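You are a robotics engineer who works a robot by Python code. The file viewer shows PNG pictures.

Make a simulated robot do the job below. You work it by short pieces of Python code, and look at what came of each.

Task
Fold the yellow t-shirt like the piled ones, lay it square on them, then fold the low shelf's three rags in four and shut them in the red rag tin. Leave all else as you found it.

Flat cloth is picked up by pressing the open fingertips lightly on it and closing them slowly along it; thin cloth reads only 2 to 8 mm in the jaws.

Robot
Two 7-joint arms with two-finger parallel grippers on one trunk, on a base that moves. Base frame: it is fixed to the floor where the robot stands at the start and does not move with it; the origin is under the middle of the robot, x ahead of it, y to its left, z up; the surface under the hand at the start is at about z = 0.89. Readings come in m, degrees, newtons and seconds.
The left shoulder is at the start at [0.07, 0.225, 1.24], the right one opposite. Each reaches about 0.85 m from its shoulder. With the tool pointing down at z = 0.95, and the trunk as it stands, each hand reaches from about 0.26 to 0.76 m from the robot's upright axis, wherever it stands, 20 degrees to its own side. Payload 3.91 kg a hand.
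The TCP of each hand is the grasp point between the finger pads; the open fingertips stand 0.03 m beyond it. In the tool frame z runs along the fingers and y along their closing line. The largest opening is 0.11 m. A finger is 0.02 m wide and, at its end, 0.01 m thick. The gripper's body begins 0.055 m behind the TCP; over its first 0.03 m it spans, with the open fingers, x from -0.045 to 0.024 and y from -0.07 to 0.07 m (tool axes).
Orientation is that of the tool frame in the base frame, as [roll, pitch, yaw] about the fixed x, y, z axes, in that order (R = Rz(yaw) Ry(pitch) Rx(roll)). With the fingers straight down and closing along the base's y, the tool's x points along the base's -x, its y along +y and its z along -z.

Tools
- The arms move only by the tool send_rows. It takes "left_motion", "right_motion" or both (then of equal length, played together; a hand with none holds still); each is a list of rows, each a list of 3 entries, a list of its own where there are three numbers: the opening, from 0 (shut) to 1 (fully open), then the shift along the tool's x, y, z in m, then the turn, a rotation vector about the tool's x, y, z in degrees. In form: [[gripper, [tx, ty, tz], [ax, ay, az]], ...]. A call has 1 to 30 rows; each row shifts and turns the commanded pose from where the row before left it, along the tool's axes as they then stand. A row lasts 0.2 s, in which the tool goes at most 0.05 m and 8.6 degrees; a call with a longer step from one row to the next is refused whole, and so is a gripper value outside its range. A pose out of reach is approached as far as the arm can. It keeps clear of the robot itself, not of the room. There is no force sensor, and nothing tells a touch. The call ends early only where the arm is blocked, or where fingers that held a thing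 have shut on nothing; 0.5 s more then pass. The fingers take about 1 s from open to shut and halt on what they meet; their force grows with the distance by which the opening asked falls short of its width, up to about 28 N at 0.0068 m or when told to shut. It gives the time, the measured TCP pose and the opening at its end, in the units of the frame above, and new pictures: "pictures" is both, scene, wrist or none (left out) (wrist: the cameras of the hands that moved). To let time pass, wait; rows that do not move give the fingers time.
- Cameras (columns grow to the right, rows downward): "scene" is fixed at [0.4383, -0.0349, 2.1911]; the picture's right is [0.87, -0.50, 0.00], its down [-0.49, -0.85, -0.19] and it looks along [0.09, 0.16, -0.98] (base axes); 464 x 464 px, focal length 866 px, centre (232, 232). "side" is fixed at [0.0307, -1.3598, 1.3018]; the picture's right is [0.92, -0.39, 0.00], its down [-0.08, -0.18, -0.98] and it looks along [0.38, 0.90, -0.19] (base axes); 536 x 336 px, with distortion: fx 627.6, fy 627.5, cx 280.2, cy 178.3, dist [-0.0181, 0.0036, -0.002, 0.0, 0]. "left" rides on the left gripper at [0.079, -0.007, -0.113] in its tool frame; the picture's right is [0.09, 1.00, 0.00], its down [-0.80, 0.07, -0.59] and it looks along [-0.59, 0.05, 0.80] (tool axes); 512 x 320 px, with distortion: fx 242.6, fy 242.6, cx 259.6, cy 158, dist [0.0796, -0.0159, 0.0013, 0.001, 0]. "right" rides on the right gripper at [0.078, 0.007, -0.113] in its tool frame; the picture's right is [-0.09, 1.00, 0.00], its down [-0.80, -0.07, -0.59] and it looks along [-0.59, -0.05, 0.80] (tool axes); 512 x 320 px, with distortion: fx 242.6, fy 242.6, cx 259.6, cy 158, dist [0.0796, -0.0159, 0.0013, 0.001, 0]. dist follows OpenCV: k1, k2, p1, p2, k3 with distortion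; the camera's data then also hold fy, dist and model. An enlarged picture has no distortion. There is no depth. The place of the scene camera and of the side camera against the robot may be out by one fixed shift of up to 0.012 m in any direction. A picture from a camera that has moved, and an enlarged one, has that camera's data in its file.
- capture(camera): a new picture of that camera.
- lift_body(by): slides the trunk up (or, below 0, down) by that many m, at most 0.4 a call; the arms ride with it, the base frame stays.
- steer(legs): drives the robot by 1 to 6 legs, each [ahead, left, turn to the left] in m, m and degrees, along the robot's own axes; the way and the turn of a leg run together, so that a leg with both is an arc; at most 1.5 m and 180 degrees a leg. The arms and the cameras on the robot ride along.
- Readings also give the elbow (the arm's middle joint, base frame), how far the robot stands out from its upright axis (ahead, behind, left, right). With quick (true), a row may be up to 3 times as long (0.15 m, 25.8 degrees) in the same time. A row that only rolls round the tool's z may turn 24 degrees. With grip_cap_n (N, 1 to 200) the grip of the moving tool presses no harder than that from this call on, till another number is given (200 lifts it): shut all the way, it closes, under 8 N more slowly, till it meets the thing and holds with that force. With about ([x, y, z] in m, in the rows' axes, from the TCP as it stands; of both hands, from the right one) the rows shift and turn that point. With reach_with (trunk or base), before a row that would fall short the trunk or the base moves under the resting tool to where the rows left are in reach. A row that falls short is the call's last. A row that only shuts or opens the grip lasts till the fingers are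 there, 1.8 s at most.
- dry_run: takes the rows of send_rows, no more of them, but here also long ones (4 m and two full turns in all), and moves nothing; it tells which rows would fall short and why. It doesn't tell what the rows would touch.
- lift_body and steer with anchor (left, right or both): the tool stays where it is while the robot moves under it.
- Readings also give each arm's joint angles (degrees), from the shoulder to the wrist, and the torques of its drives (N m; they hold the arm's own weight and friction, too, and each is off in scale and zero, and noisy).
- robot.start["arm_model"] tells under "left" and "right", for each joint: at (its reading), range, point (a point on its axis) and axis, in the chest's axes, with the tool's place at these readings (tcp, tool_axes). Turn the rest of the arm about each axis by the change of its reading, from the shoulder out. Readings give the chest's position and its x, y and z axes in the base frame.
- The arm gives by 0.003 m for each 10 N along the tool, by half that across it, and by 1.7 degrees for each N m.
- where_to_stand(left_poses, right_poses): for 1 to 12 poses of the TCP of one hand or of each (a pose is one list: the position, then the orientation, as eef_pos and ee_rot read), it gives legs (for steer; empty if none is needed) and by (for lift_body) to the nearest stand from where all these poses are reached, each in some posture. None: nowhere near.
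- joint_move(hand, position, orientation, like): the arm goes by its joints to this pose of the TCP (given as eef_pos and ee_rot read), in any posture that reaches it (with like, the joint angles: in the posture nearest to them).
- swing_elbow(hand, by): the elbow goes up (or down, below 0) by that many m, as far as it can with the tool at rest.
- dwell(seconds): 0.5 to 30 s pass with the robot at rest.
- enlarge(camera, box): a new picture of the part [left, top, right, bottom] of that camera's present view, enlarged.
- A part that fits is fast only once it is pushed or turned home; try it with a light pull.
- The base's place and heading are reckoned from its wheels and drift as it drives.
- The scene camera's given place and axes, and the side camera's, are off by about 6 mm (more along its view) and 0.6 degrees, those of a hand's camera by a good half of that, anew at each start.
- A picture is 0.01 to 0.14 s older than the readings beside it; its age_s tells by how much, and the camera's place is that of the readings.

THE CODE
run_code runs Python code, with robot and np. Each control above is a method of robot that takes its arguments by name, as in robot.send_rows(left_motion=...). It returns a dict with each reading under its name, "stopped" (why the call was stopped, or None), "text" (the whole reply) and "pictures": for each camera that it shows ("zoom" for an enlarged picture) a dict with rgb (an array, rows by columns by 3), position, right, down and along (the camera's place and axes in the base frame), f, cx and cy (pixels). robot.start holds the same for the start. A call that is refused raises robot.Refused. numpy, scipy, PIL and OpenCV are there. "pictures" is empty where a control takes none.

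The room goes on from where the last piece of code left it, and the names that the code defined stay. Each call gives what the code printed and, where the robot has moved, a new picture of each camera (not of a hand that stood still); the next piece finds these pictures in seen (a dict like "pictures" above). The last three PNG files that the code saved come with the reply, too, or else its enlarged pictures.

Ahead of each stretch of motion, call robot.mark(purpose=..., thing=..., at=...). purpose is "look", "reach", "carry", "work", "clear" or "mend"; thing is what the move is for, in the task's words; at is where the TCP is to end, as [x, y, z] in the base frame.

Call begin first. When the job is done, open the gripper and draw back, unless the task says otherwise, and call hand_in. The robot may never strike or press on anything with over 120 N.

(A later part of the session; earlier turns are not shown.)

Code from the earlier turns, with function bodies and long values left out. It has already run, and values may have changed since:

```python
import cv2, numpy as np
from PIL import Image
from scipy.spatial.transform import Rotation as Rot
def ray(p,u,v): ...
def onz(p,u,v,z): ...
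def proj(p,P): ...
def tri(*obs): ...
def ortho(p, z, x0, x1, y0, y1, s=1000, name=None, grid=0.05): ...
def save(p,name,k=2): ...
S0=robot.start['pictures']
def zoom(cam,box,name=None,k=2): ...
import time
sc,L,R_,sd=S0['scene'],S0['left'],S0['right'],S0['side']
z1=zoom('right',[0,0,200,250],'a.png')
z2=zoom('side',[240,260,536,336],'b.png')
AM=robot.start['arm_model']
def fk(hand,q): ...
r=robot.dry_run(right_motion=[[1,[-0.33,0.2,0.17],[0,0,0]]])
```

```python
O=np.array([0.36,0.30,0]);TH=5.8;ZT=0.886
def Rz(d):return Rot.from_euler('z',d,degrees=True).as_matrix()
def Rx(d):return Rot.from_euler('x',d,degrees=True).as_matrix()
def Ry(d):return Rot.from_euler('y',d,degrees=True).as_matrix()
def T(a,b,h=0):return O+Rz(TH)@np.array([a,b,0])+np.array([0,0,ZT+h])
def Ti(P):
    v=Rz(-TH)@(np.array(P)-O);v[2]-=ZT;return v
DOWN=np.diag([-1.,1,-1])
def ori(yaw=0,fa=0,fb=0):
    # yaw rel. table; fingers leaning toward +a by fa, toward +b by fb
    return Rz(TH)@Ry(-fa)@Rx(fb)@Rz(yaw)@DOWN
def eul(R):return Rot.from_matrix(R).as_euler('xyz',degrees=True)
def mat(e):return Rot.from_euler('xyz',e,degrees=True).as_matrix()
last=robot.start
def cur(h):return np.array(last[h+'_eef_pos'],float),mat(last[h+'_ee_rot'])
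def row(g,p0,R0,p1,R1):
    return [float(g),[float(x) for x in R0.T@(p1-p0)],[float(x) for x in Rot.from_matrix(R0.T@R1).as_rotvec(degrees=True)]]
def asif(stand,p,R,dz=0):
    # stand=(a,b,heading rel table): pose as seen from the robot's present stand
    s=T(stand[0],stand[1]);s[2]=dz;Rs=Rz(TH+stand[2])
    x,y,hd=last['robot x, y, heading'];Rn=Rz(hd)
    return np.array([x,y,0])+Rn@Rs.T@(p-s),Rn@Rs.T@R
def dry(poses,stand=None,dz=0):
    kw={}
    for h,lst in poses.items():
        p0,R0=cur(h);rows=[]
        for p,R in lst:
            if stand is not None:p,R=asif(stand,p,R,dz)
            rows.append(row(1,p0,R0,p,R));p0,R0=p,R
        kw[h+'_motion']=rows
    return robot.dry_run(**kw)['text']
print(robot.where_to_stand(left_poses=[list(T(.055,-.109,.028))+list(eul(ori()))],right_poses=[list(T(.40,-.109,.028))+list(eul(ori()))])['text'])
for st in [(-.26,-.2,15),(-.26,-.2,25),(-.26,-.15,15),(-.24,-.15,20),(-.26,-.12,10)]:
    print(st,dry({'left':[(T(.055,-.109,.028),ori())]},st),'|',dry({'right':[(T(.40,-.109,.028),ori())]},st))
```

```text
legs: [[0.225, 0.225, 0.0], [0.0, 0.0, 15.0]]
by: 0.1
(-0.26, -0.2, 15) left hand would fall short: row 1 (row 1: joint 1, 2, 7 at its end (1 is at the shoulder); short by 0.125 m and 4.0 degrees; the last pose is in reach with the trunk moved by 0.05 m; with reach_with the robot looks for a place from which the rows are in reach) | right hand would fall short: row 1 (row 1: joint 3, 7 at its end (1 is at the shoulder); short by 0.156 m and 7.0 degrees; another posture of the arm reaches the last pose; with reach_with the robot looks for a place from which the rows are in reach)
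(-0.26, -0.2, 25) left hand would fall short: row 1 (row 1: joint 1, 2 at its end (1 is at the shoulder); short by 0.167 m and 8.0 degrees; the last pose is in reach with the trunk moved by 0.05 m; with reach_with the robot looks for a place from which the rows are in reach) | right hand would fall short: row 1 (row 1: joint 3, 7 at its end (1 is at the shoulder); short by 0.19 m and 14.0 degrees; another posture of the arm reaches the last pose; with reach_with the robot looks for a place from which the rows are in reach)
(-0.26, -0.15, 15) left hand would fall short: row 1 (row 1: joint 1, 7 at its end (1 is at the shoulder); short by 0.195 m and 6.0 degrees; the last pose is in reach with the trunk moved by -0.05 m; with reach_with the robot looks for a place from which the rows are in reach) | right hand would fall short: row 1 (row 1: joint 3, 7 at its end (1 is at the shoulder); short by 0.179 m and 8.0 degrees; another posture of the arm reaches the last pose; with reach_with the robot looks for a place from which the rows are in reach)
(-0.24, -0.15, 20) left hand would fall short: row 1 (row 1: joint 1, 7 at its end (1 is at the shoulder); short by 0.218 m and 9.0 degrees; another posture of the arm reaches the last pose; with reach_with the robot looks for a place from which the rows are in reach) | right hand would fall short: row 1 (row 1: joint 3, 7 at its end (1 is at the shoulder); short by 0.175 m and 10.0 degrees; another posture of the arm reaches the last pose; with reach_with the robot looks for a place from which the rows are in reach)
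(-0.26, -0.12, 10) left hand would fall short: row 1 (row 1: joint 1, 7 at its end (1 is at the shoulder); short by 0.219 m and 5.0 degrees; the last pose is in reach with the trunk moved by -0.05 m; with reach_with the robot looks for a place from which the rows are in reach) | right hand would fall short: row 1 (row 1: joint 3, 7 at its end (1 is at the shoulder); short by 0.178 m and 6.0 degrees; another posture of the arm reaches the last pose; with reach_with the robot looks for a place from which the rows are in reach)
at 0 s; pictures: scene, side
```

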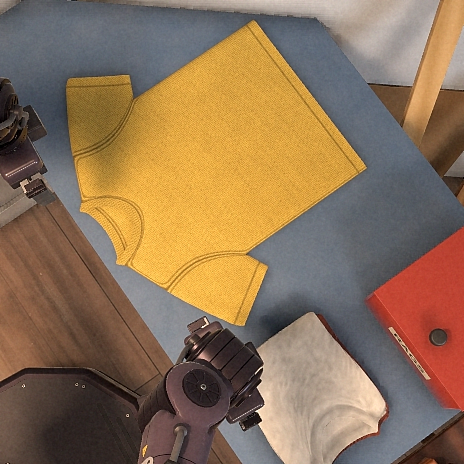

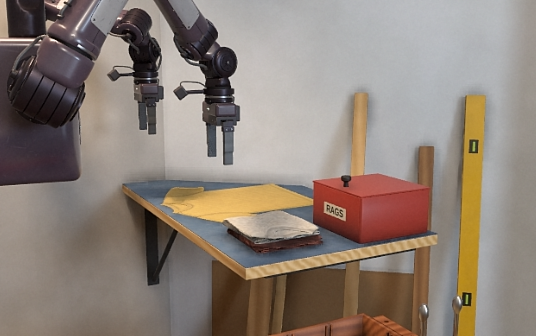

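```python
from scipy.optimize import least_squares
LIM=np.array(AM['left']['range'],float)
_M={h:(np.array(AM[h]['point']),np.array(AM[h]['axis'])/np.linalg.norm(AM[h]['axis'],axis=1)[:,None],np.array(AM[h]['at']),np.array(AM[h]['tcp']),np.array(AM[h]['tool_axes']).T) for h in AM}
def rod(a,t):
    K=np.array([[0,-a[2],a[1]],[a[2],0,-a[0]],[-a[1],a[0],0]]);return np.eye(3)+np.sin(t)*K+(1-np.cos(t))*K@K
def fk(h,q):
    P,A,at,tcp,TA=_M[h];R=np.eye(3);t=np.zeros(3);pts=np.zeros((7,3));axs=np.zeros((7,3))
    for i in range(7):
        pts[i]=R@P[i]+t;axs[i]=R@A[i]
        Ri=rod(A[i],np.radians(q[i]-at[i]));t=t+R@(P[i]-Ri@P[i]);R=R@Ri
    return R@tcp+t,R@TA,pts,axs
def rv(R):return cv2.Rodrigues(R)[0].ravel()
def ik(h,p,R,q0,it=60,center=0.0):
    q=np.array(q0,float)
    for k in range(it):
        pp,RR,pts,axs=fk(h,q)
        e=np.r_[p-pp,0.2*rv(R@RR.T)]
        if np.linalg.norm(e)<3e-4 and (center==0 or k>it*0.7):break
        J=np.vstack([np.cross(axs,pp-pts).T,0.2*axs.T])
        w=np.ones(7)
        for _ in range(2):
            Jw=J*w;Jp=Jw.T@np.linalg.inv(Jw@Jw.T+1e-4*np.eye(6));dq=w*(Jp@e)
            if center and k<it*0.7:
                g=np.exp(-(q-LIM[:,0])/12)-np.exp(-(LIM[:,1]-q)/12)
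                dq+=center*w*((np.eye(7)-Jp@Jw)@g)
            hit=((q<=LIM[:,0]+1e-6)&(dq<0))|((q>=LIM[:,1]-1e-6)&(dq>0))
            if not hit.any():break
            w[hit]=0
        dq=np.degrees(dq);m=np.abs(dq).max()
        if m>20:dq*=20/m
        q=np.clip(q+dq,LIM[:,0],LIM[:,1])
    pp,RR,pts,axs=fk(h,q)
    return q,np.linalg.norm(np.r_[p-pp,0.2*rv(R@RR.T)]),pts
def tochest(stand,p,R,cz=1.2394):
    s=T(stand[0],stand[1]);s[2]=cz;Rs=Rz(TH+stand[2]);return Rs.T@(p-s)-np.array([.003,.003,0]),Rs.T@R
def marg(q):return np.minimum(q-LIM[:,0],LIM[:,1]-q).min()
rng=np.random.default_rng(0)
def sols(h,p,R,n=14):
    out=[]
    for i in range(n):
        q,e,pts=ik(h,p,R,rng.uniform(LIM[:,0],LIM[:,1]),it=80,center=0.3)
        if e<2e-3 and not any(np.abs(q-o[0]).max()<20 for o in out):out.append((q,pts))
    return sorted(out,key=lambda o:-marg(o[0]))
np.set_printoptions(precision=3,suppress=True,linewidth=160)
st=(-.26,-.2,15)
for cz in (1.24,1.34):
 for h,a in (('left',.055),('right',.40)):
  for yaw in (0,180):
    print(cz,h,yaw)
    for q,pts in sols(h,*tochest(st,T(a,-.109,.028),ori(yaw),cz)):print('   ',q.round(0),round(marg(q)),pts[3])
```

```text
1.24 left 0
    [ 126.   -5. -135.  120.  -33.   13. -169.] 3 [0.313 0.181 0.167]
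1.24 left 180
    [ 108.    8. -119.  117.  -58.    5.    1.] 26 [0.354 0.247 0.086]
1.24 right 0
    [ 52. -11. -12.  45.  18. -98.  13.] 12 [ 0.31  -0.164 -0.164]
    [  90.  -12. -147.   21.  -60.   51.  153.] 0 [ 0.357 -0.152 -0.018]
    [ 88. -13. 147.  18.  62.  52. -95.] 0 [ 0.36  -0.169 -0.024]
1.24 right 180
    [ 62. -17.  -9.  26.  56. -90. 158.] 6 [ 0.329 -0.135 -0.114]
    [  90.  -13. -147.   21.  -61.   51.  -27.] 0 [ 0.357 -0.152 -0.018]
1.34 left 0
    [  -4.    6.  -43.  110.    9. -103.   20.] 12 [ 0.062  0.241 -0.299]
    [  77.   13. -109.  104.  -71.  -17.  165.] 7 [ 0.354  0.273 -0.07 ]
1.34 left 180
    [  87.    9. -120.  105.  -61.  -10.  -10.] 23 [ 0.365  0.25  -0.023]
    [  -8.   -0.  -33.  110.  -19. -104. -143.] 11 [ 0.041  0.211 -0.299]
1.34 right 0
    [ 54. -10.  -9.  25.  -8. -80.  36.] 13 [ 0.318 -0.173 -0.155]
1.34 right 180
    [  56.   -9.  -10.   22.  -18.  -78. -135.] 14 [ 0.324 -0.179 -0.147]
at 0 s; pictures: none, as the robot has not moved
```

```python
def track(h,path,q0,stand,cz):
    q=np.array(q0,float);out=[]
    for i,(p,R) in enumerate(path):
        c=cz[i] if hasattr(cz,'__len__') else cz
        s=stand[i] if hasattr(stand[0],'__len__') else stand
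        q,e,pts=ik(h,*tochest(s,p,R,c),q,it=14,center=0.12)
        out.append((q,e,pts))
    return out
def flip_path(y0,ah=0.03,H=0.33,af=0.31,bc=-0.083):
    L_,R2=[],[];half=0.1735
    def add(ca,cb,h,ang):
        d=np.array([np.cos(np.radians(ang)),np.sin(np.radians(ang))])*half
        L_.append((T(ca-d[0],cb-d[1],h+.03),ori(y0[0]+ang)));R2.append((T(ca+d[0],cb+d[1],h+.03),ori(y0[1]+ang)))
    for s in np.linspace(0,1,7):add(.2285,-.109,H*s,0)
    for s in np.linspace(0,1,10)[1:]:add(.2285+(ah-.2285)*s,-.109+(bc+.109)*s,H,-90*s)
    for s in np.linspace(0,1,8)[1:]:add(ah+(af-ah)*s,bc,H*(1-s),-90)
    return {'left':L_,'right':R2}
t0=time.time()
for st in [(-.27,-.13,10),(-.30,-.10,0)]:
  for cz in (1.24,1.34):
    for y in (0,180):
        P=flip_path((y,y))
        for h in ('left','right'):
            for q,pts in sols(h,*tochest(st,*P[h][0],cz),n=8):
                o=track(h,P[h],q,st,cz)
                print(st,cz,y,h,q.round(0),'maxerr %.3f'%max(x[1] for x in o),'at',int(np.argmax([x[1] for x in o])),'minmarg',round(min(marg(x[0]) for x in o)),'elb y',round(max(abs(x[2][3][1]) for x in o),2),'end',o[-1][0].round(0))
print(time.time()-t0)
```

```text
(-0.27, -0.13, 10) 1.24 0 left [ 121.   -7. -127.  114.  -41.   14. -164.] maxerr 0.201 at 12 minmarg 0 elb y 0.38 end [  77.   -7. -147.    2.   84.  115. -172.]
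(-0.27, -0.13, 10) 1.24 0 right [ 52. -10.  -9.  45.  10. -98.  14.] maxerr 0.487 at 22 minmarg 0 elb y 0.39 end [109.  29.  65.   2.  84. -23.  39.]
(-0.27, -0.13, 10) 1.24 0 right [  90.  -11. -147.   21.  -61.   51.  147.] maxerr 0.319 at 18 minmarg 0 elb y 0.43 end [  25.   -5.    9.   89.  -20. -115.  113.]
(-0.27, -0.13, 10) 1.24 0 right [  89.  -12.  147.   18.   62.   52. -101.] maxerr 0.124 at 15 minmarg 0 elb y 0.2 end [115. -23. 147.  86.  44.  27. -52.]
(-0.27, -0.13, 10) 1.24 180 left [ 108.    1. -117.  112.  -59.    7.    9.] maxerr 0.000 at 14 minmarg 3 elb y 0.39 end [ 101.    7. -131.   58.  -61.   29. -135.]
(-0.27, -0.13, 10) 1.24 180 right [ 62. -15.  -9.  28.  53. -91. 155.] maxerr 0.477 at 15 minmarg 0 elb y 0.28 end [ 78.   8. 147.   2.  84.  76. 172.]
(-0.27, -0.13, 10) 1.24 180 right [ 89. -12. 147.  18.  62.  52.  79.] maxerr 0.124 at 15 minmarg 0 elb y 0.2 end [115. -23. 147.  86.  44.  27. 128.]
(-0.27, -0.13, 10) 1.34 0 left [   0.    3.  -49.  105.   10. -104.   30.] maxerr 0.178 at 8 minmarg 0 elb y 0.22 end [ 35.  -7.  -9.  57.  -4. -93. -85.]
(-0.27, -0.13, 10) 1.34 0 left [ 104.  -12. -135.  103.  -41.    3. -169.] maxerr 0.351 at 20 minmarg 0 elb y 0.34 end [ 110.  -23. -147.  116.  -70.  -42. -172.]
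(-0.27, -0.13, 10) 1.34 180 left [  87.    1. -119.  100.  -62.   -8.   -2.] maxerr 0.000 at 22 minmarg 7 elb y 0.42 end [  86.    3. -130.   44.  -57.   24. -140.]
(-0.27, -0.13, 10) 1.34 180 right [  57.   -8.   -9.   21.  -19.  -78. -140.] maxerr 0.384 at 15 minmarg 0 elb y 0.26 end [ 73.   3. -78.   2. -84. -12.   8.]
(-0.27, -0.13, 10) 1.34 180 right [ 65. -15.   5.   7.  31. -69. 172.] maxerr 0.412 at 15 minmarg 0 elb y 0.27 end [ 72.   6. 129.   2.  84.  34. 172.]
(-0.3, -0.1, 0) 1.24 0 left [ 118.   -1. -129.  112.  -45.   13. -162.] maxerr 0.227 at 13 minmarg 0 elb y 0.47 end [  76.    4. -147.    2.   84.  115. -172.]
(-0.3, -0.1, 0) 1.34 0 left [ 102.   -5. -135.  102.  -42.    3. -167.] maxerr 0.329 at 20 minmarg 0 elb y 0.35 end [  90.  -12. -147.  106.  -84.  -52. -172.]
(-0.3, -0.1, 0) 1.34 0 left [ 68.  13. -97.  95. -80. -22. 172.] maxerr 0.110 at 5 minmarg 0 elb y 0.44 end [  86.   13. -127.   48.  -58.   21.   42.]
(-0.3, -0.1, 0) 1.34 180 left [  87.    6. -119.   99.  -61.   -7.    2.] maxerr 0.000 at 13 minmarg 6 elb y 0.44 end [  86.   13. -128.   48.  -57.   22. -137.]
(-0.3, -0.1, 0) 1.34 180 left [  23.    8.  -72.   96.   79. -115.  172.] maxerr 0.170 at 7 minmarg 0 elb y 0.33 end [ 33.  -2.  -5.  60.   8. -94.  87.]
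3.3327627182006836
at 0 s; pictures: none, as the robot has not moved
```

```python
QB=[100,5,-125,80,-60,20,0]
def best(h,p,R,q0=QB):
    q,e,pts=ik(h,p,R,q0,it=90,center=0.25);return q,e,pts
for st in [(-.27,-.13,10),(-.25,-.13,10),(-.25,-.13,15),(-.25,-.16,18),(-.23,-.13,12),(-.25,-.10,10)]:
  for cz in (1.20,1.26,1.32):
    P=flip_path((180,180));s=''
    for h in ('left','right'):
        q,e,pts=best(h,*tochest(st,*P[h][0],cz));o=track(h,P[h],q,st,cz)
        s+=' | %s %s e%.3f max %.3f@%d mm %d ey %.2f'%(h[0],q.round(0),e,max(x[1] for x in o),int(np.argmax([x[1] for x in o])),min(marg(x[0]) for x in o),max(abs(x[2][3][1]) for x in o))
    print(st,cz,s)
```

```text
(-0.27, -0.13, 10) 1.2  | l [ 116.    1. -115.  115.  -57.   14.   12.] e0.000 max 0.010@14 mm 0 ey 0.38 | r [  96.  -10. -147.   26.  -62.   53.  -32.] e0.000 max 0.066@6 mm 0 ey 0.43
(-0.27, -0.13, 10) 1.26  | l [ 104.    0. -118.  110.  -60.    4.    7.] e0.000 max 0.000@14 mm 4 ey 0.40 | r [  87.  -11. -147.   20.  -59.   50.  -32.] e0.003 max 0.050@6 mm 0 ey 0.44
(-0.27, -0.13, 10) 1.32  | l [  91.    0. -119.  103.  -62.   -5.    1.] e0.000 max 0.000@22 mm 9 ey 0.42 | r [  79.  -13. -147.   13.  -55.   49.  -31.] e0.017 max 0.033@6 mm 0 ey 0.45
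(-0.25, -0.13, 10) 1.2  | l [ 116.    1. -114.  118.  -57.   12.   15.] e0.000 max 0.018@14 mm 0 ey 0.40 | r [  99.   -4. -134.   37.  -67.   40.  -34.] e0.000 max 0.087@8 mm 0 ey 0.43
(-0.25, -0.13, 10) 1.26  | l [ 104.    0. -117.  113.  -60.    3.   11.] e0.000 max 0.000@14 mm 3 ey 0.41 | r [  91.   -6. -135.   30.  -64.   39.  -35.] e0.000 max 0.038@6 mm 0 ey 0.45
(-0.25, -0.13, 10) 1.32  | l [  91.    0. -119.  106.  -62.   -7.    4.] e0.000 max 0.000@13 mm 5 ey 0.43 | r [  82.  -11. -146.   22.  -53.   45.  -28.] e0.000 max 0.035@15 mm 0 ey 0.46
(-0.25, -0.13, 15) 1.2  | l [ 115.   -3. -113.  114.  -58.   14.   11.] e0.000 max 0.000@14 mm 0 ey 0.37 | r [ 102.    8. -129.   49.  -68.   33.  -31.] e0.000 max 0.082@7 mm 0 ey 0.45
(-0.25, -0.13, 15) 1.26  | l [ 103.   -4. -116.  109.  -61.    4.    7.] e0.000 max 0.000@14 mm 7 ey 0.39 | r [  93.    6. -126.   43.  -66.   28.  -33.] e0.000 max 0.024@6 mm 0 ey 0.47
(-0.25, -0.13, 15) 1.32  | l [  90.   -4. -118.  102.  -63.   -6.    0.] e0.000 max 0.000@22 mm 9 ey 0.40 | r [  84.    2. -127.   32.  -63.   27.  -37.] e0.000 max 0.054@15 mm 0 ey 0.48
(-0.25, -0.16, 18) 1.2  | l [ 116.   -1. -114.  116.  -57.   13.    7.] e0.000 max 0.001@14 mm 0 ey 0.36 | r [ 102.    8. -129.   49.  -68.   33.  -29.] e0.000 max 0.050@6 mm 0 ey 0.45
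(-0.25, -0.16, 18) 1.26  | l [ 103.   -2. -117.  111.  -60.    3.    3.] e0.000 max 0.000@22 mm 6 ey 0.39 | r [  93.    7. -126.   43.  -66.   28.  -31.] e0.000 max 0.024@6 mm 0 ey 0.46
(-0.25, -0.16, 18) 1.32  | l [  91.   -2. -118.  104.  -62.   -6.   -4.] e0.000 max 0.000@22 mm 10 ey 0.41 | r [  84.    3. -127.   32.  -63.   27.  -34.] e0.000 max 0.057@15 mm 0 ey 0.47
(-0.23, -0.13, 12) 1.2  | l [ 116.   -1. -113.  120.  -57.   12.   17.] e0.000 max 0.017@15 mm 0 ey 0.40 | r [ 102.    5. -128.   53.  -67.   32.  -28.] e0.000 max 0.045@6 mm 0 ey 0.45
(-0.23, -0.13, 12) 1.26  | l [ 104.   -2. -116.  115.  -60.    2.   13.] e0.000 max 0.000@14 mm 3 ey 0.42 | r [  94.    4. -125.   47.  -66.   26.  -31.] e0.000 max 0.018@6 mm 0 ey 0.46
(-0.23, -0.13, 12) 1.32  | l [  90.   -2. -119.  108.  -62.   -8.    6.] e0.000 max 0.000@13 mm 3 ey 0.43 | r [  85.    1. -125.   36.  -64.   24.  -35.] e0.000 max 0.059@15 mm 0 ey 0.47
(-0.25, -0.1, 10) 1.2  | l [ 115.   -4. -113.  114.  -58.   14.   17.] e0.000 max 0.003@15 mm 0 ey 0.38 | r [ 100.    2. -130.   44.  -68.   36.  -35.] e0.000 max 0.057@6 mm 0 ey 0.45
(-0.25, -0.1, 10) 1.26  | l [ 103.   -5. -116.  109.  -61.    4.   12.] e0.000 max 0.000@15 mm 6 ey 0.40 | r [  92.    1. -129.   37.  -66.   31.  -38.] e0.000 max 0.031@6 mm 0 ey 0.46
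(-0.25, -0.1, 10) 1.32  | l [  90.   -5. -117.  102.  -63.   -6.    6.] e0.000 max 0.000@13 mm 6 ey 0.41 | r [  83.   -4. -135.   26.  -60.   35.  -37.] e0.000 max 0.053@15 mm 0 ey 0.48
at 0 s; pictures: none, as the robot has not moved
```

```python
ST=(-.255,-.14,15)
pL,RL=asif(ST,T(.075,-.095,.16),ori(180)); pR,RR=asif(ST,T(.36,-.115,.16),ori(180))
print(pL,eul(RL),pR,eul(RR))
qL,e,pts=best('left',*tochest(ST,T(.075,-.095,.16),ori(180),1.24));print(qL,e)
qR,e,pts=best('right',*tochest(ST,T(.36,-.115,.16),ori(180),1.24));print(qR,e)
for h,qq in (('left',qL),('right',qR)):
  q0=np.array(AM[h]['at'])
  for s in np.linspace(0,1,11):
    p,R,pts,ax=fk(h,q0+(qq-q0)*s);print(round(s,1),p+[0,0,1.24],R[:,2],'elbow',pts[3]+[0,0,1.24],'wrist',pts[5]+[0,0,1.24])
p0,R0=cur('right')
print(dry({'right':[((p0+pR)/2,Rz(-90)@R0),(pR,Rz(-135)@R0),(pR,RR)]}))
```

```text
[ 0.332 -0.041  1.046] [180.    0.  -14.7] [ 0.602 -0.133  1.046] [180.    0.  -14.7]
[ 130.676    3.793 -111.033  115.6    -55.671   29.224    8.207] 1.686181230721141e-05
[ 117.261   11.396 -130.92    66.569  -68.384   38.123  -22.31 ] 6.387857571577205e-05
0.0 [0.346 0.367 1.125] [ 0.006  0.002 -1.   ] elbow [0.065 0.457 1.429] wrist [0.345 0.367 1.315]
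0.1 [0.355 0.355 1.109] [ 0.096 -0.235 -0.967] elbow [0.043 0.494 1.369] wrist [0.337 0.4   1.293]
0.2 [0.374 0.317 1.096] [ 0.149 -0.452 -0.879] elbow [0.049 0.516 1.305] wrist [0.345 0.403 1.263]
0.3 [0.394 0.256 1.094] [ 0.14  -0.628 -0.766] elbow [0.082 0.523 1.249] wrist [0.368 0.375 1.24 ]
0.4 [0.407 0.181 1.104] [ 0.066 -0.744 -0.665] elbow [0.135 0.514 1.213] wrist [0.395 0.322 1.231]
0.5 [0.403 0.1   1.121] [-0.053 -0.787 -0.615] elbow [0.198 0.49  1.203] wrist [0.414 0.25  1.238]
0.6 [0.382 0.026 1.134] [-0.177 -0.753 -0.634] elbow [0.258 0.454 1.22 ] wrist [0.415 0.169 1.255]
0.7 [ 0.349 -0.032  1.132] [-0.262 -0.644 -0.719] elbow [0.304 0.405 1.261] wrist [0.399 0.091 1.269]
0.8 [ 0.319 -0.065  1.111] [-0.268 -0.47  -0.841] elbow [0.328 0.349 1.317] wrist [0.37  0.025 1.271]
0.9 [ 0.308 -0.069  1.077] [-0.178 -0.248 -0.952] elbow [0.326 0.287 1.378] wrist [ 0.342 -0.022  1.258]
1.0 [ 0.327 -0.045  1.046] [-0. -0. -1.] elbow [0.298 0.224 1.432] wrist [ 0.327 -0.045  1.236]
0.0 [ 0.436 -0.001  1.097] [ 0.004  0.004 -1.   ] elbow [ 0.229 -0.203  1.492] wrist [ 0.436 -0.002  1.287]
0.1 [ 0.459 -0.001  1.099] [ 0.025  0.026 -0.999] elbow [ 0.243 -0.21   1.483] wrist [ 0.454 -0.006  1.289]
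0.2 [ 0.481 -0.004  1.1  ] [ 0.043  0.043 -0.998] elbow [ 0.257 -0.217  1.473] wrist [ 0.473 -0.012  1.29 ]
0.3 [ 0.502 -0.01   1.1  ] [ 0.057  0.054 -0.997] elbow [ 0.269 -0.224  1.462] wrist [ 0.492 -0.02   1.29 ]
0.4 [ 0.522 -0.02   1.098] [ 0.067  0.059 -0.996] elbow [ 0.282 -0.231  1.45 ] wrist [ 0.51  -0.031  1.287]
0.5 [ 0.541 -0.033  1.094] [ 0.072  0.06  -0.996] elbow [ 0.293 -0.237  1.437] wrist [ 0.527 -0.044  1.283]
0.6 [ 0.558 -0.049  1.088] [ 0.072  0.055 -0.996] elbow [ 0.303 -0.244  1.424] wrist [ 0.544 -0.059  1.278]
0.7 [ 0.572 -0.068  1.08 ] [ 0.065  0.046 -0.997] elbow [ 0.313 -0.251  1.41 ] wrist [ 0.56  -0.076  1.27 ]
0.8 [ 0.584 -0.089  1.071] [ 0.051  0.033 -0.998] elbow [ 0.322 -0.258  1.396] wrist [ 0.574 -0.095  1.26 ]
0.9 [ 0.592 -0.113  1.059] [ 0.03   0.017 -0.999] elbow [ 0.329 -0.265  1.381] wrist [ 0.587 -0.116  1.249]
1.0 [ 0.597 -0.138  1.046] [ 0.  0. -1.] elbow [ 0.336 -0.272  1.365] wrist [ 0.597 -0.138  1.236]
every row is in reach
at 0 s; pictures: scene, side
```

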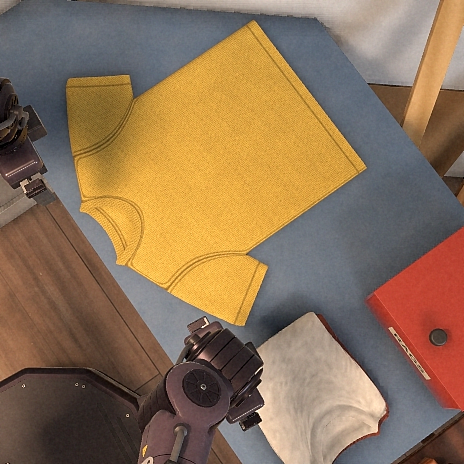

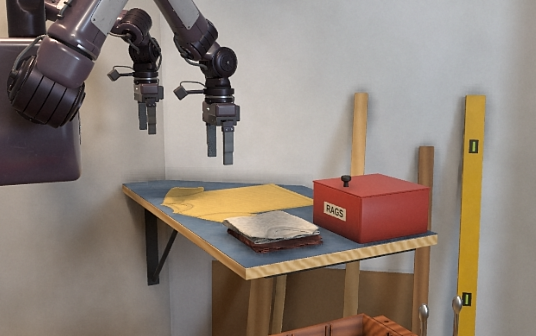

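```python
from scipy.spatial.transform import Slerp
ZS0=zoom('scene',[55,10,375,330])
cmd={};grip={'left':1.0,'right':1.0}
def sync(r=None,hs=('left','right')):
    global last
    if r is not None:last=r
    for h in hs:cmd[h]=cur(h)
sync()
def status(r=None):
    r=r or last
    print('t',r['t'],'stopped',r['stopped'],'base',r['robot x, y, heading'],'chest z',r['chest position'][2])
    for h in ('left','right'):
        p=np.array(r[h+'_eef_pos']);print(' ',h,'tab',Ti(p).round(4),'rot',r[h+'_ee_rot'],'gap',r[h+'_finger_gap'],'lag',((p-cmd[h][0])*1000).round(1),'q',np.round(r[h+'_joint angles']).astype(int),'elb',r[h+'_elbow'])
def seg(p0,R0,g0,p1,R1,g1,n,ease=True):
    out=[];w=rv(R1@R0.T)
    for i in range(1,n+1):
        s=i/n
        if ease:s=0.5*s+0.5*(3*s*s-2*s**3)
        out.append((p0+(p1-p0)*s,Rot.from_rotvec(w*s).as_matrix()@R0,g0+(g1-g0)*s))
    return out
def mkrows(h,lst):
    p0,R0=cmd[h];rows=[]
    for p,R,g in lst:
        rows.append(row(min(1,max(0,g)),p0,R0,p,R));p0,R0=p,R
    return rows
def play(paths,check=True,pictures='none',**kw):
    global last
    n=len(next(iter(paths.values())))
    for i in range(0,n,30):
        a={h+'_motion':mkrows(h,l[i:i+30]) for h,l in paths.items()}
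        if check:
            d=robot.dry_run(**a)['text']
            if 'every row is in reach' not in d or 'short' in d:print('DRY:',d);return False
        r=robot.send_rows(pictures=pictures,**a,**kw);last=r
        for h,l in paths.items():
            p,R,g=l[i:i+30][-1];cmd[h]=(p,R);grip[h]=g
        if r['stopped']:
            print('STOPPED',r['stopped']);sync(hs=paths.keys());return False
    return True
def line(tg,v=0.035,w=7,n=None,ease=True):
    # tg: {hand:(p,R,g)}
    N=1
    for h,(p,R,g) in tg.items():
        N=max(N,np.linalg.norm(p-cmd[h][0])*1.25/v,np.degrees(np.linalg.norm(rv(R@cmd[h][1].T)))*1.25/w)
    N=n or int(np.ceil(N))
    return {h:seg(*cmd[h],grip[h],p,R,g,N,ease) for h,(p,R,g) in tg.items()}
def leg(x,y,hd):
    x0,y0,h0=last['robot x, y, heading'];d=Rz(-h0)@np.array([x-x0,y-y0,0]);t=np.radians(hd-h0)
    if abs(t)<1e-4:return [float(d[0]),float(d[1]),0.]
    V=np.array([[np.sin(t),-(1-np.cos(t))],[1-np.cos(t),np.sin(t)]])/t
    s=np.linalg.solve(V,d[:2]);return [float(s[0]),float(s[1]),float(hd-h0)]
robot.mark(purpose='reach',thing='yellow t-shirt',at=[float(x) for x in T(.40,-.109,.03)])
p0,R0=cmd['right'];N=21
ang=(eul(R0)[2]+360)%360-eul(RR)[2];print(ang)
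path=[]
for i in range(1,27):
    s=i/26;s=0.7*s+0.3*(3*s*s-2*s**3)
    path.append((p0+(pR-p0)*s,Rz(ang*(1-s))@RR,1-0.6*s))
ok=play({'right':path},check=True);status()
```

```text
194.70000000000002
t 6.2 stopped None base [0.0009, -0.0009, 0.3] chest z 1.2396
  left tab [0.001 0.072 0.235] rot [-179.8, -0.1, -179.9] gap 0.11 lag [0.4 0.1 0.1] q [  7 128   3 125 -73  36 130] elb [0.068, 0.46, 1.427]
  right tab [ 0.196 -0.456  0.161] rot [179.9, 0.1, -14.6] gap 0.0441 lag [-0.6 -1.2  1. ] q [ 114   14 -121   65  -77   31  -28] elb [0.345, -0.282, 1.348]
at 6 s; pictures: scene, right, side, 030_zoom.png
```

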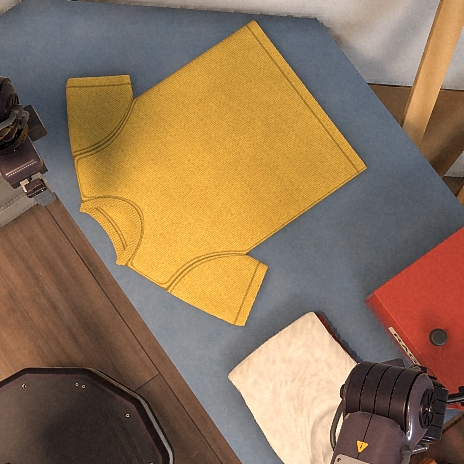

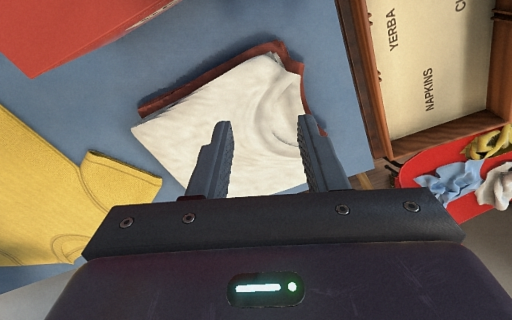

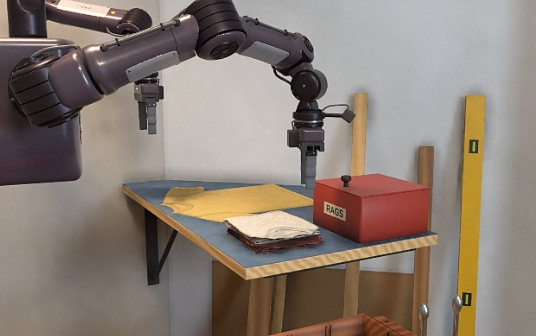

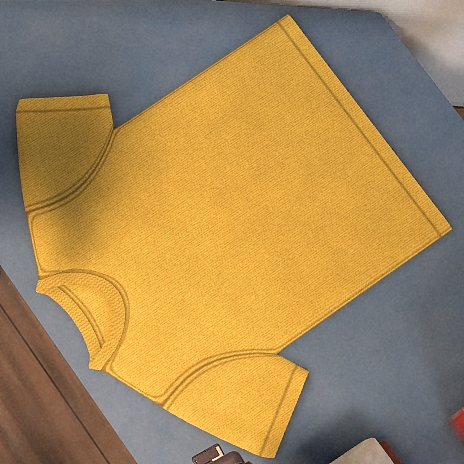

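```python
V1=dict(seen)
ZR1=zoom('right',[350,80,512,260],'a.png')
ZP1=zoom('right',[110,25,330,200],'b.png')
ZP1s=zoom('scene',[210,290,400,464],'c.png')
for z in (0.2,0.4,0.6):
    print(z,[onz(V1['right'],u,v,z).round(2) for u,v in [(400,175),(450,182),(490,145),(497,187),(462,220)]])
```

```text
0.2 [array([-0.33, -0.56,  0.2 ]), array([-0.46, -0.78,  0.2 ]), array([-0.27, -0.92,  0.2 ]), array([-0.57, -1.  ,  0.2 ]), array([-0.8 , -0.87,  0.2 ])]
0.4 [array([-0.12, -0.47,  0.4 ]), array([-0.22, -0.65,  0.4 ]), array([-0.07, -0.76,  0.4 ]), array([-0.31, -0.82,  0.4 ]), array([-0.49, -0.72,  0.4 ])]
0.6 [array([ 0.09, -0.39,  0.6 ]), array([ 0.01, -0.52,  0.6 ]), array([ 0.12, -0.6 ,  0.6 ]), array([-0.05, -0.65,  0.6 ]), array([-0.18, -0.57,  0.6 ])]
at 6 s; pictures: a.png, b.png, c.png
```

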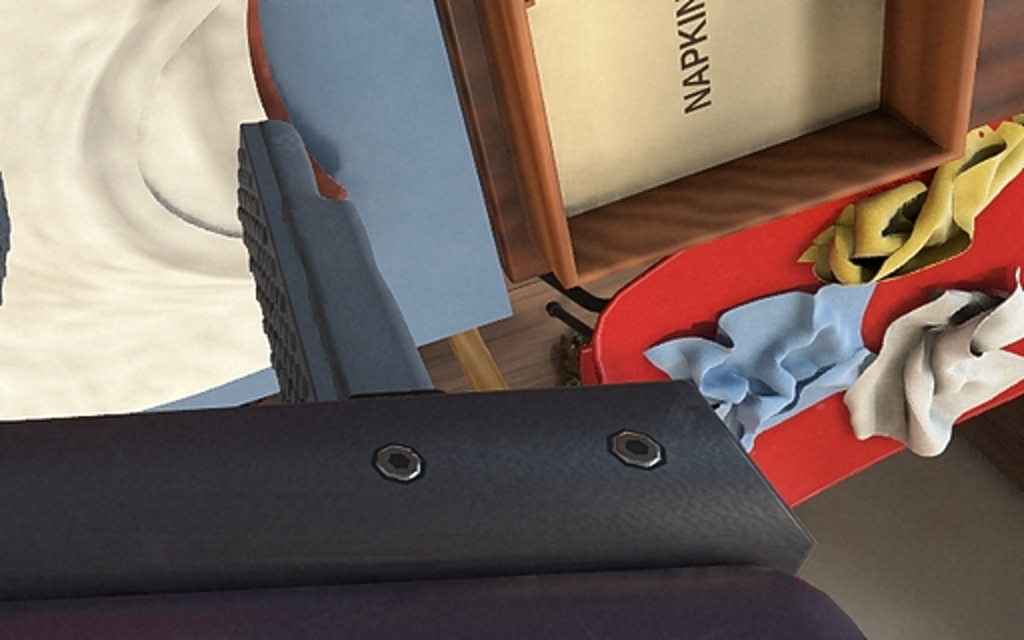

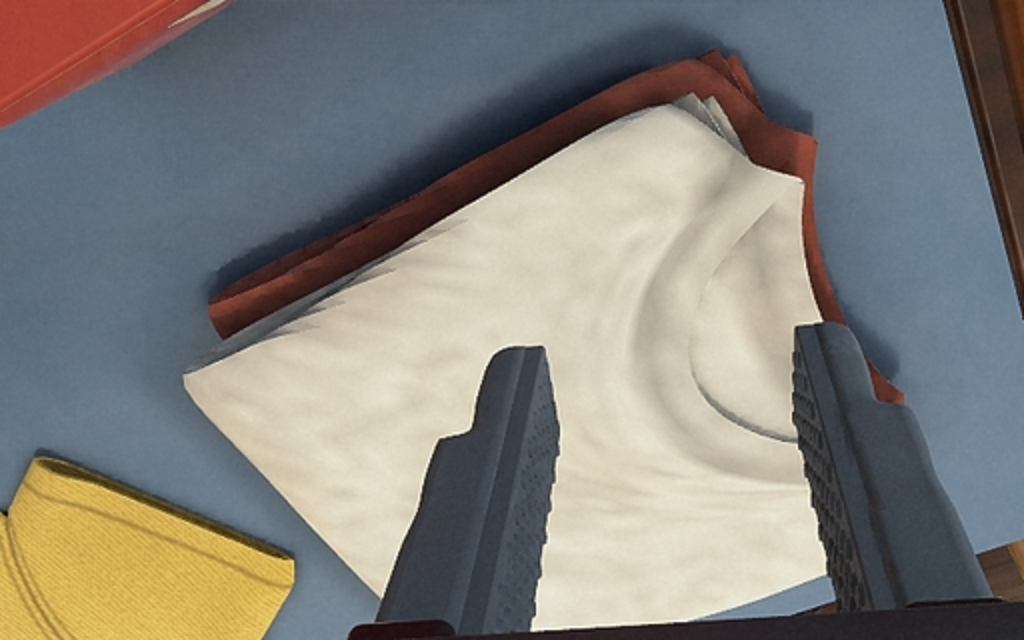

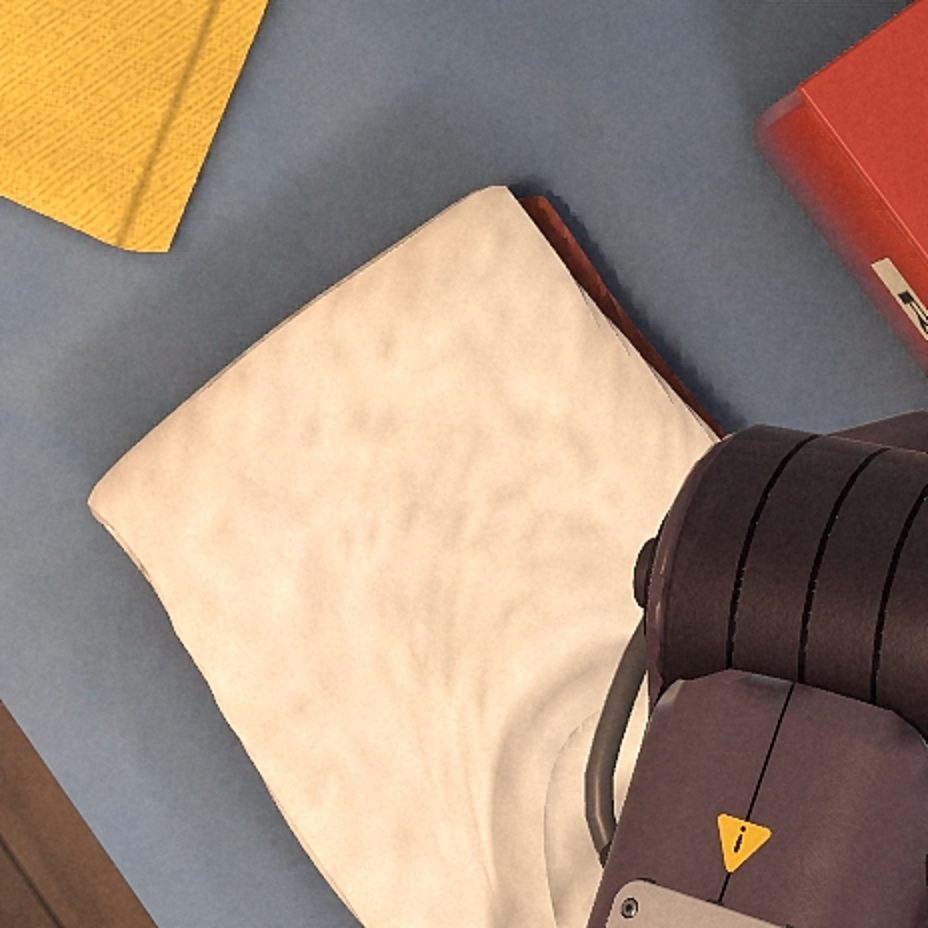

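```python
robot.mark(purpose='reach',thing='yellow t-shirt',at=[float(x) for x in T(.055,-.109,.03)])
r=robot.joint_move(hand='left',position=[float(x) for x in pL],orientation=[float(x) for x in eul(RL)],like=[float(x) for x in qL]);sync(r,('left',));status()
V2={k:robot.capture(camera=k)['pictures'][k] for k in ('left',)}
print(r['stands out'])
```

```text
t 11.6 stopped None base [0.0009, -0.0009, 0.3] chest z 1.2388
  left tab [-0.063 -0.336  0.16 ] rot [180.0, 0.1, -14.7] gap 0.11 lag [0. 0. 0.] q [ 130    5 -109  116  -58   28    8] elb [0.306, 0.232, 1.425]
  right tab [ 0.196 -0.458  0.16 ] rot [180.0, 0.2, -14.5] gap 0.0441 lag [-1.  -2.8  0.2] q [ 114   14 -123   66  -76   32  -27] elb [0.343, -0.281, 1.351]
[0.7, 0.26, 0.3, 0.36]
at 12 s; pictures: scene, left, side
```

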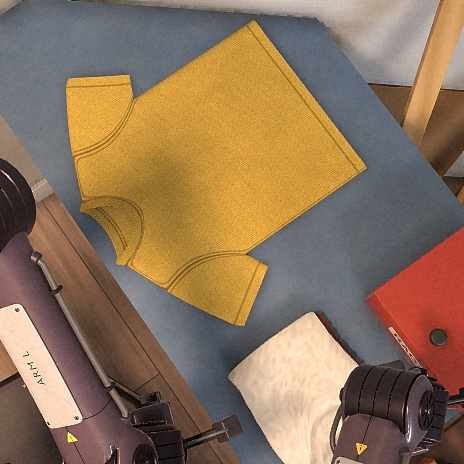

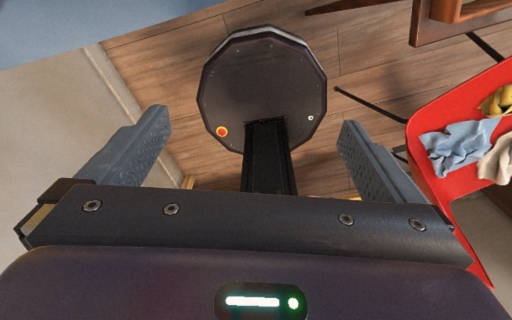

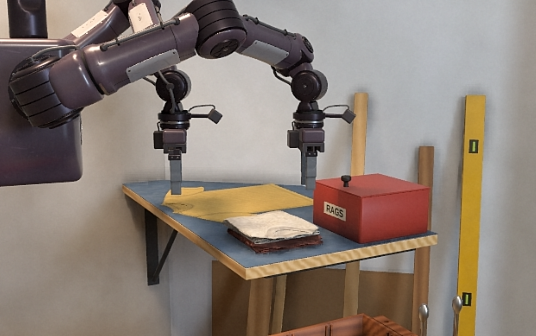

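```python
za=zoom('left',[150,90,420,215],'a.png')
zb=zoom('left',[330,0,512,300],'b.png')
ortho(V2['left'],0.0,-1.2,0.7,-1.2,0.8,s=500,name='c.png',grid=0.1)
print(tri((V1['right'],420,179),(V2['left'],419,137)))
```

```text
(array([-0.136, -0.525,  0.425]), [0.0071, 0.0071])
at 12 s; pictures: a.png, b.png, c.png
```

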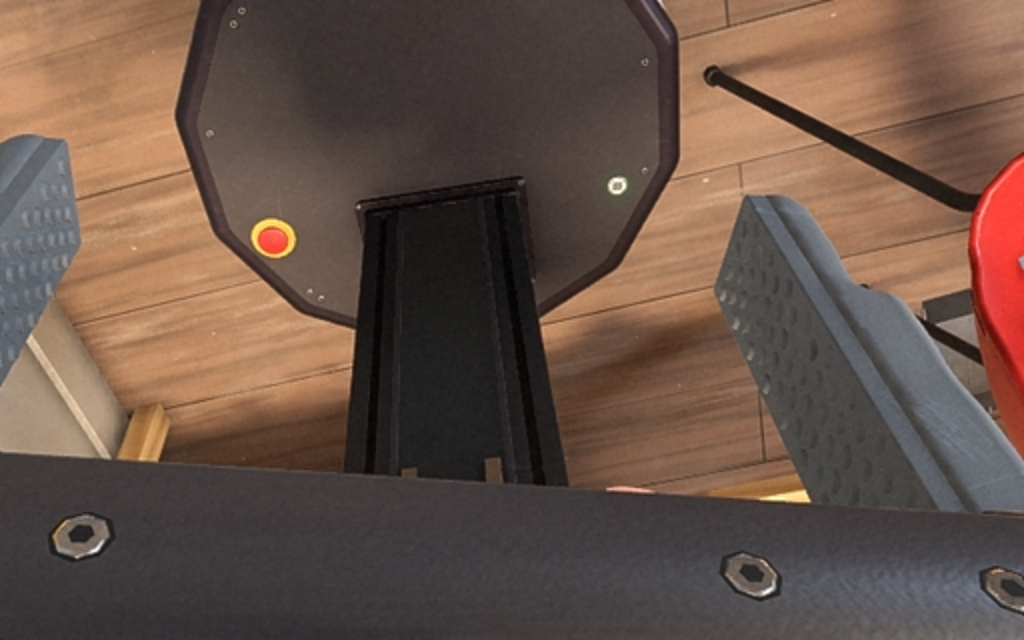

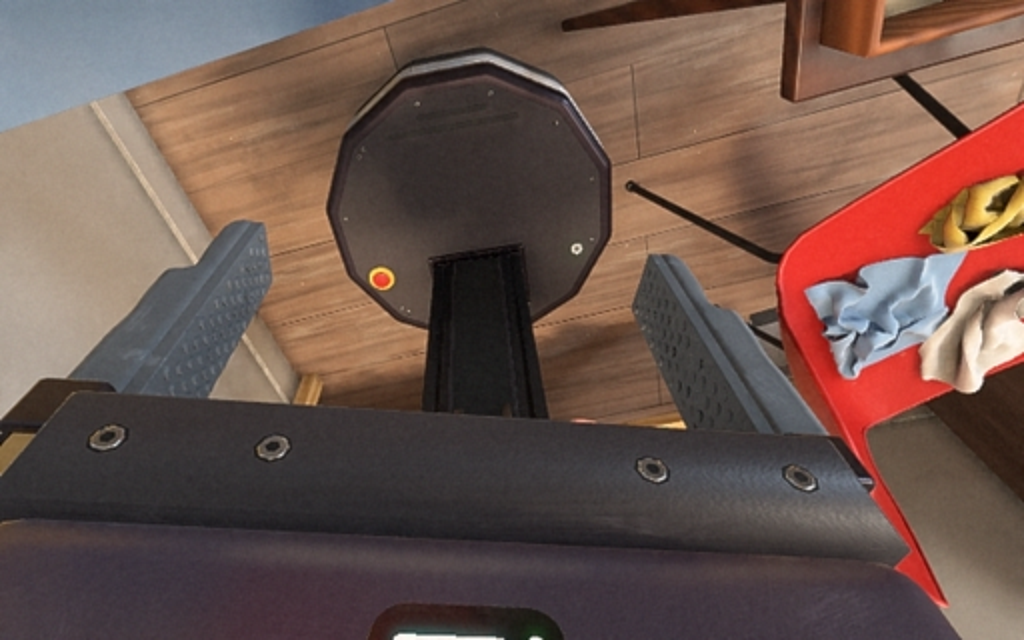

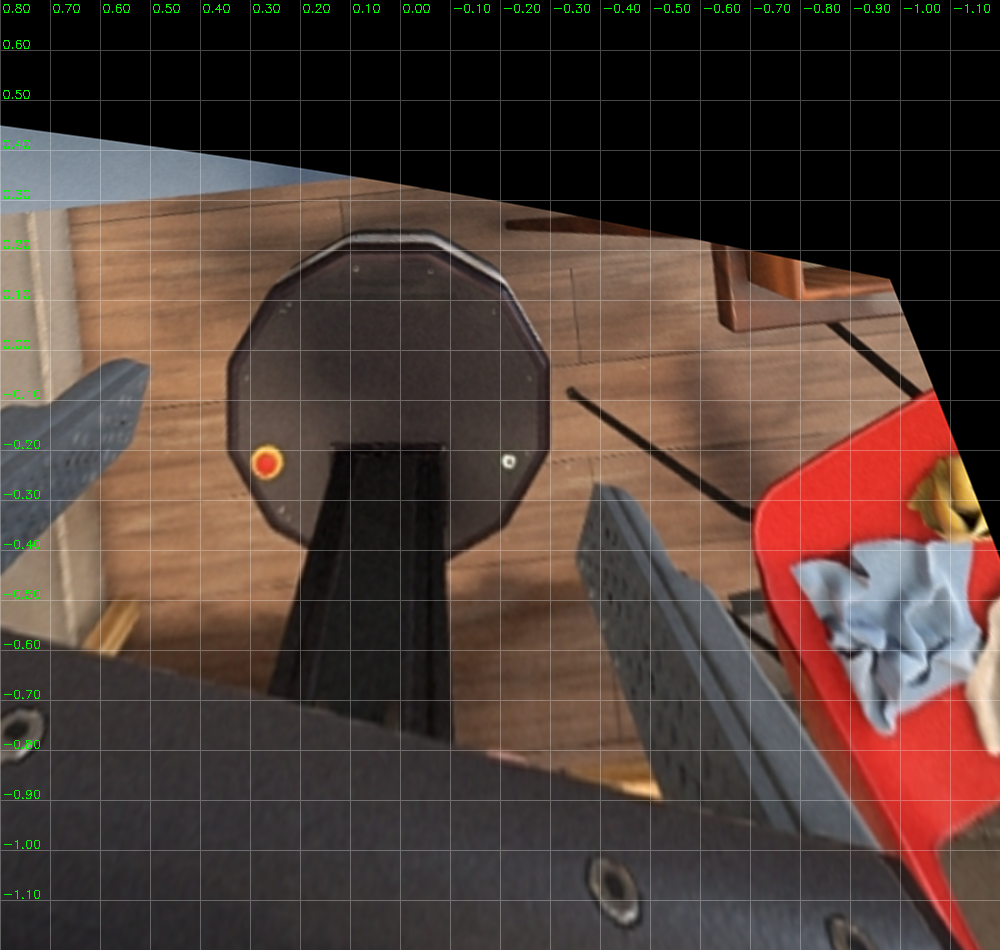

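```python
s=T(ST[0],ST[1]);lg=leg(s[0],s[1],TH+ST[2]);print(s,lg)
r=robot.steer(legs=[lg]);sync(r);status()
```

```text
[0.12  0.135 0.886] [0.14316751059894278, 0.11225931193192373, 20.5]
t 13.8 stopped None base [0.1214, 0.1356, 20.4] chest z 1.2388
  left tab [ 0.078 -0.093  0.16 ] rot [-180.0, 0.1, 5.6] gap 0.11 lag [0. 0. 0.] q [ 130    5 -109  116  -58   28    8] elb [0.328, 0.462, 1.425]
  right tab [ 0.362 -0.117  0.16 ] rot [-179.9, 0.1, 5.7] gap 0.0441 lag [0. 0. 0.] q [ 114   14 -122   66  -76   32  -26] elb [0.542, -0.008, 1.351]
at 14 s; pictures: scene, right, left, side
```

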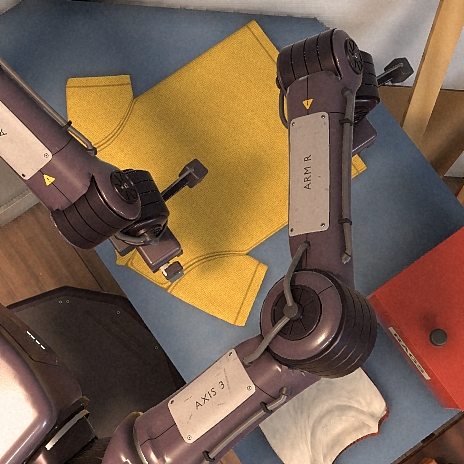

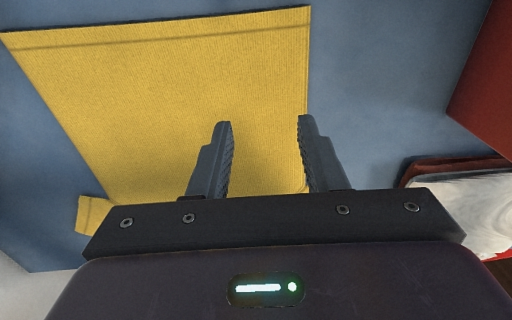

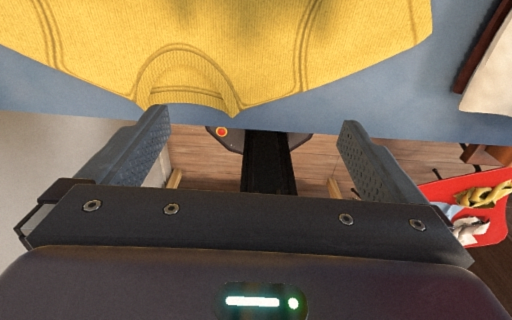

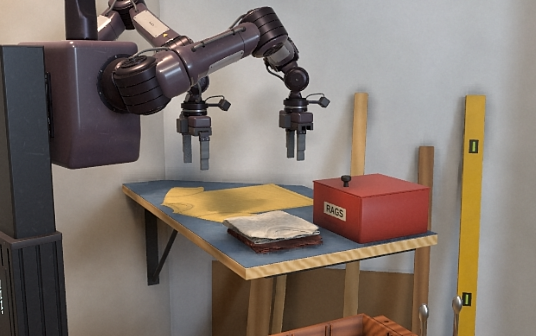

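```python
V3=dict(seen)
def tortho(p,h,a0,a1,b0,b1,s=1500,name=None,grid=0.05,marks=()):
    H=int((a1-a0)*s);W=int((b1-b0)*s)
    A,B=np.meshgrid(a1-np.arange(H)/s,b1-np.arange(W)/s,indexing='ij')
    P=np.stack([A.ravel(),B.ravel(),np.full(A.size,ZT+h)],-1)@Rz(TH).T+O
    uv=proj(p,P).reshape(H,W,2).astype(np.float32)
    im=cv2.remap(np.ascontiguousarray(p['rgb']),uv[...,0],uv[...,1],cv2.INTER_CUBIC)
    if grid:
        ov=im.copy();As=np.arange(np.ceil(a0/grid),np.floor(a1/grid)+1)*grid;Bs=np.arange(np.ceil(b0/grid),np.floor(b1/grid)+1)*grid
        for x in As:r=int(round((a1-x)*s));cv2.line(ov,(0,r),(W,r),(255,255,255),1)
        for y in Bs:c=int(round((b1-y)*s));cv2.line(ov,(c,0),(c,H),(255,255,255),1)
        im=cv2.addWeighted(im,0.7,ov,0.3,0)
        for x in As:r=int(round((a1-x)*s));cv2.putText(im,'%.2f'%x,(2,r-2),0,0.42,(0,255,0),1)
        for y in Bs:c=int(round((b1-y)*s));cv2.putText(im,'%.2f'%y,(c+2,12),0,0.42,(0,255,0),1)
    for a,b in marks:cv2.drawMarker(im,(int((b1-b)*s),int((a1-a)*s)),(255,0,255),cv2.MARKER_CROSS,12,1)
    if name:Image.fromarray(im).save(name)
    return im
tortho(V3['left'],0.003,-0.03,0.25,-0.35,0.25,name='a.png')
tortho(V3['right'],0.003,0.1,0.48,-0.35,0.25,name='b.png')
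tortho(ZS0,0.003,-0.03,0.48,-0.35,0.25,name='c.png')
print(Ti(tri((V3['left'],234,117),(L,152.5,65.5))[0]),tri((V3['left'],234,117),(L,152.5,65.5))[1])
print(Ti(tri((V3['left'],140,107),(L,229,65))[0]))
```

```text
[ 0.017 -0.069  0.009] [0.0026, 0.0026]
[0.019 0.035 0.01 ]
at 14 s; pictures: a.png, b.png, c.png
```

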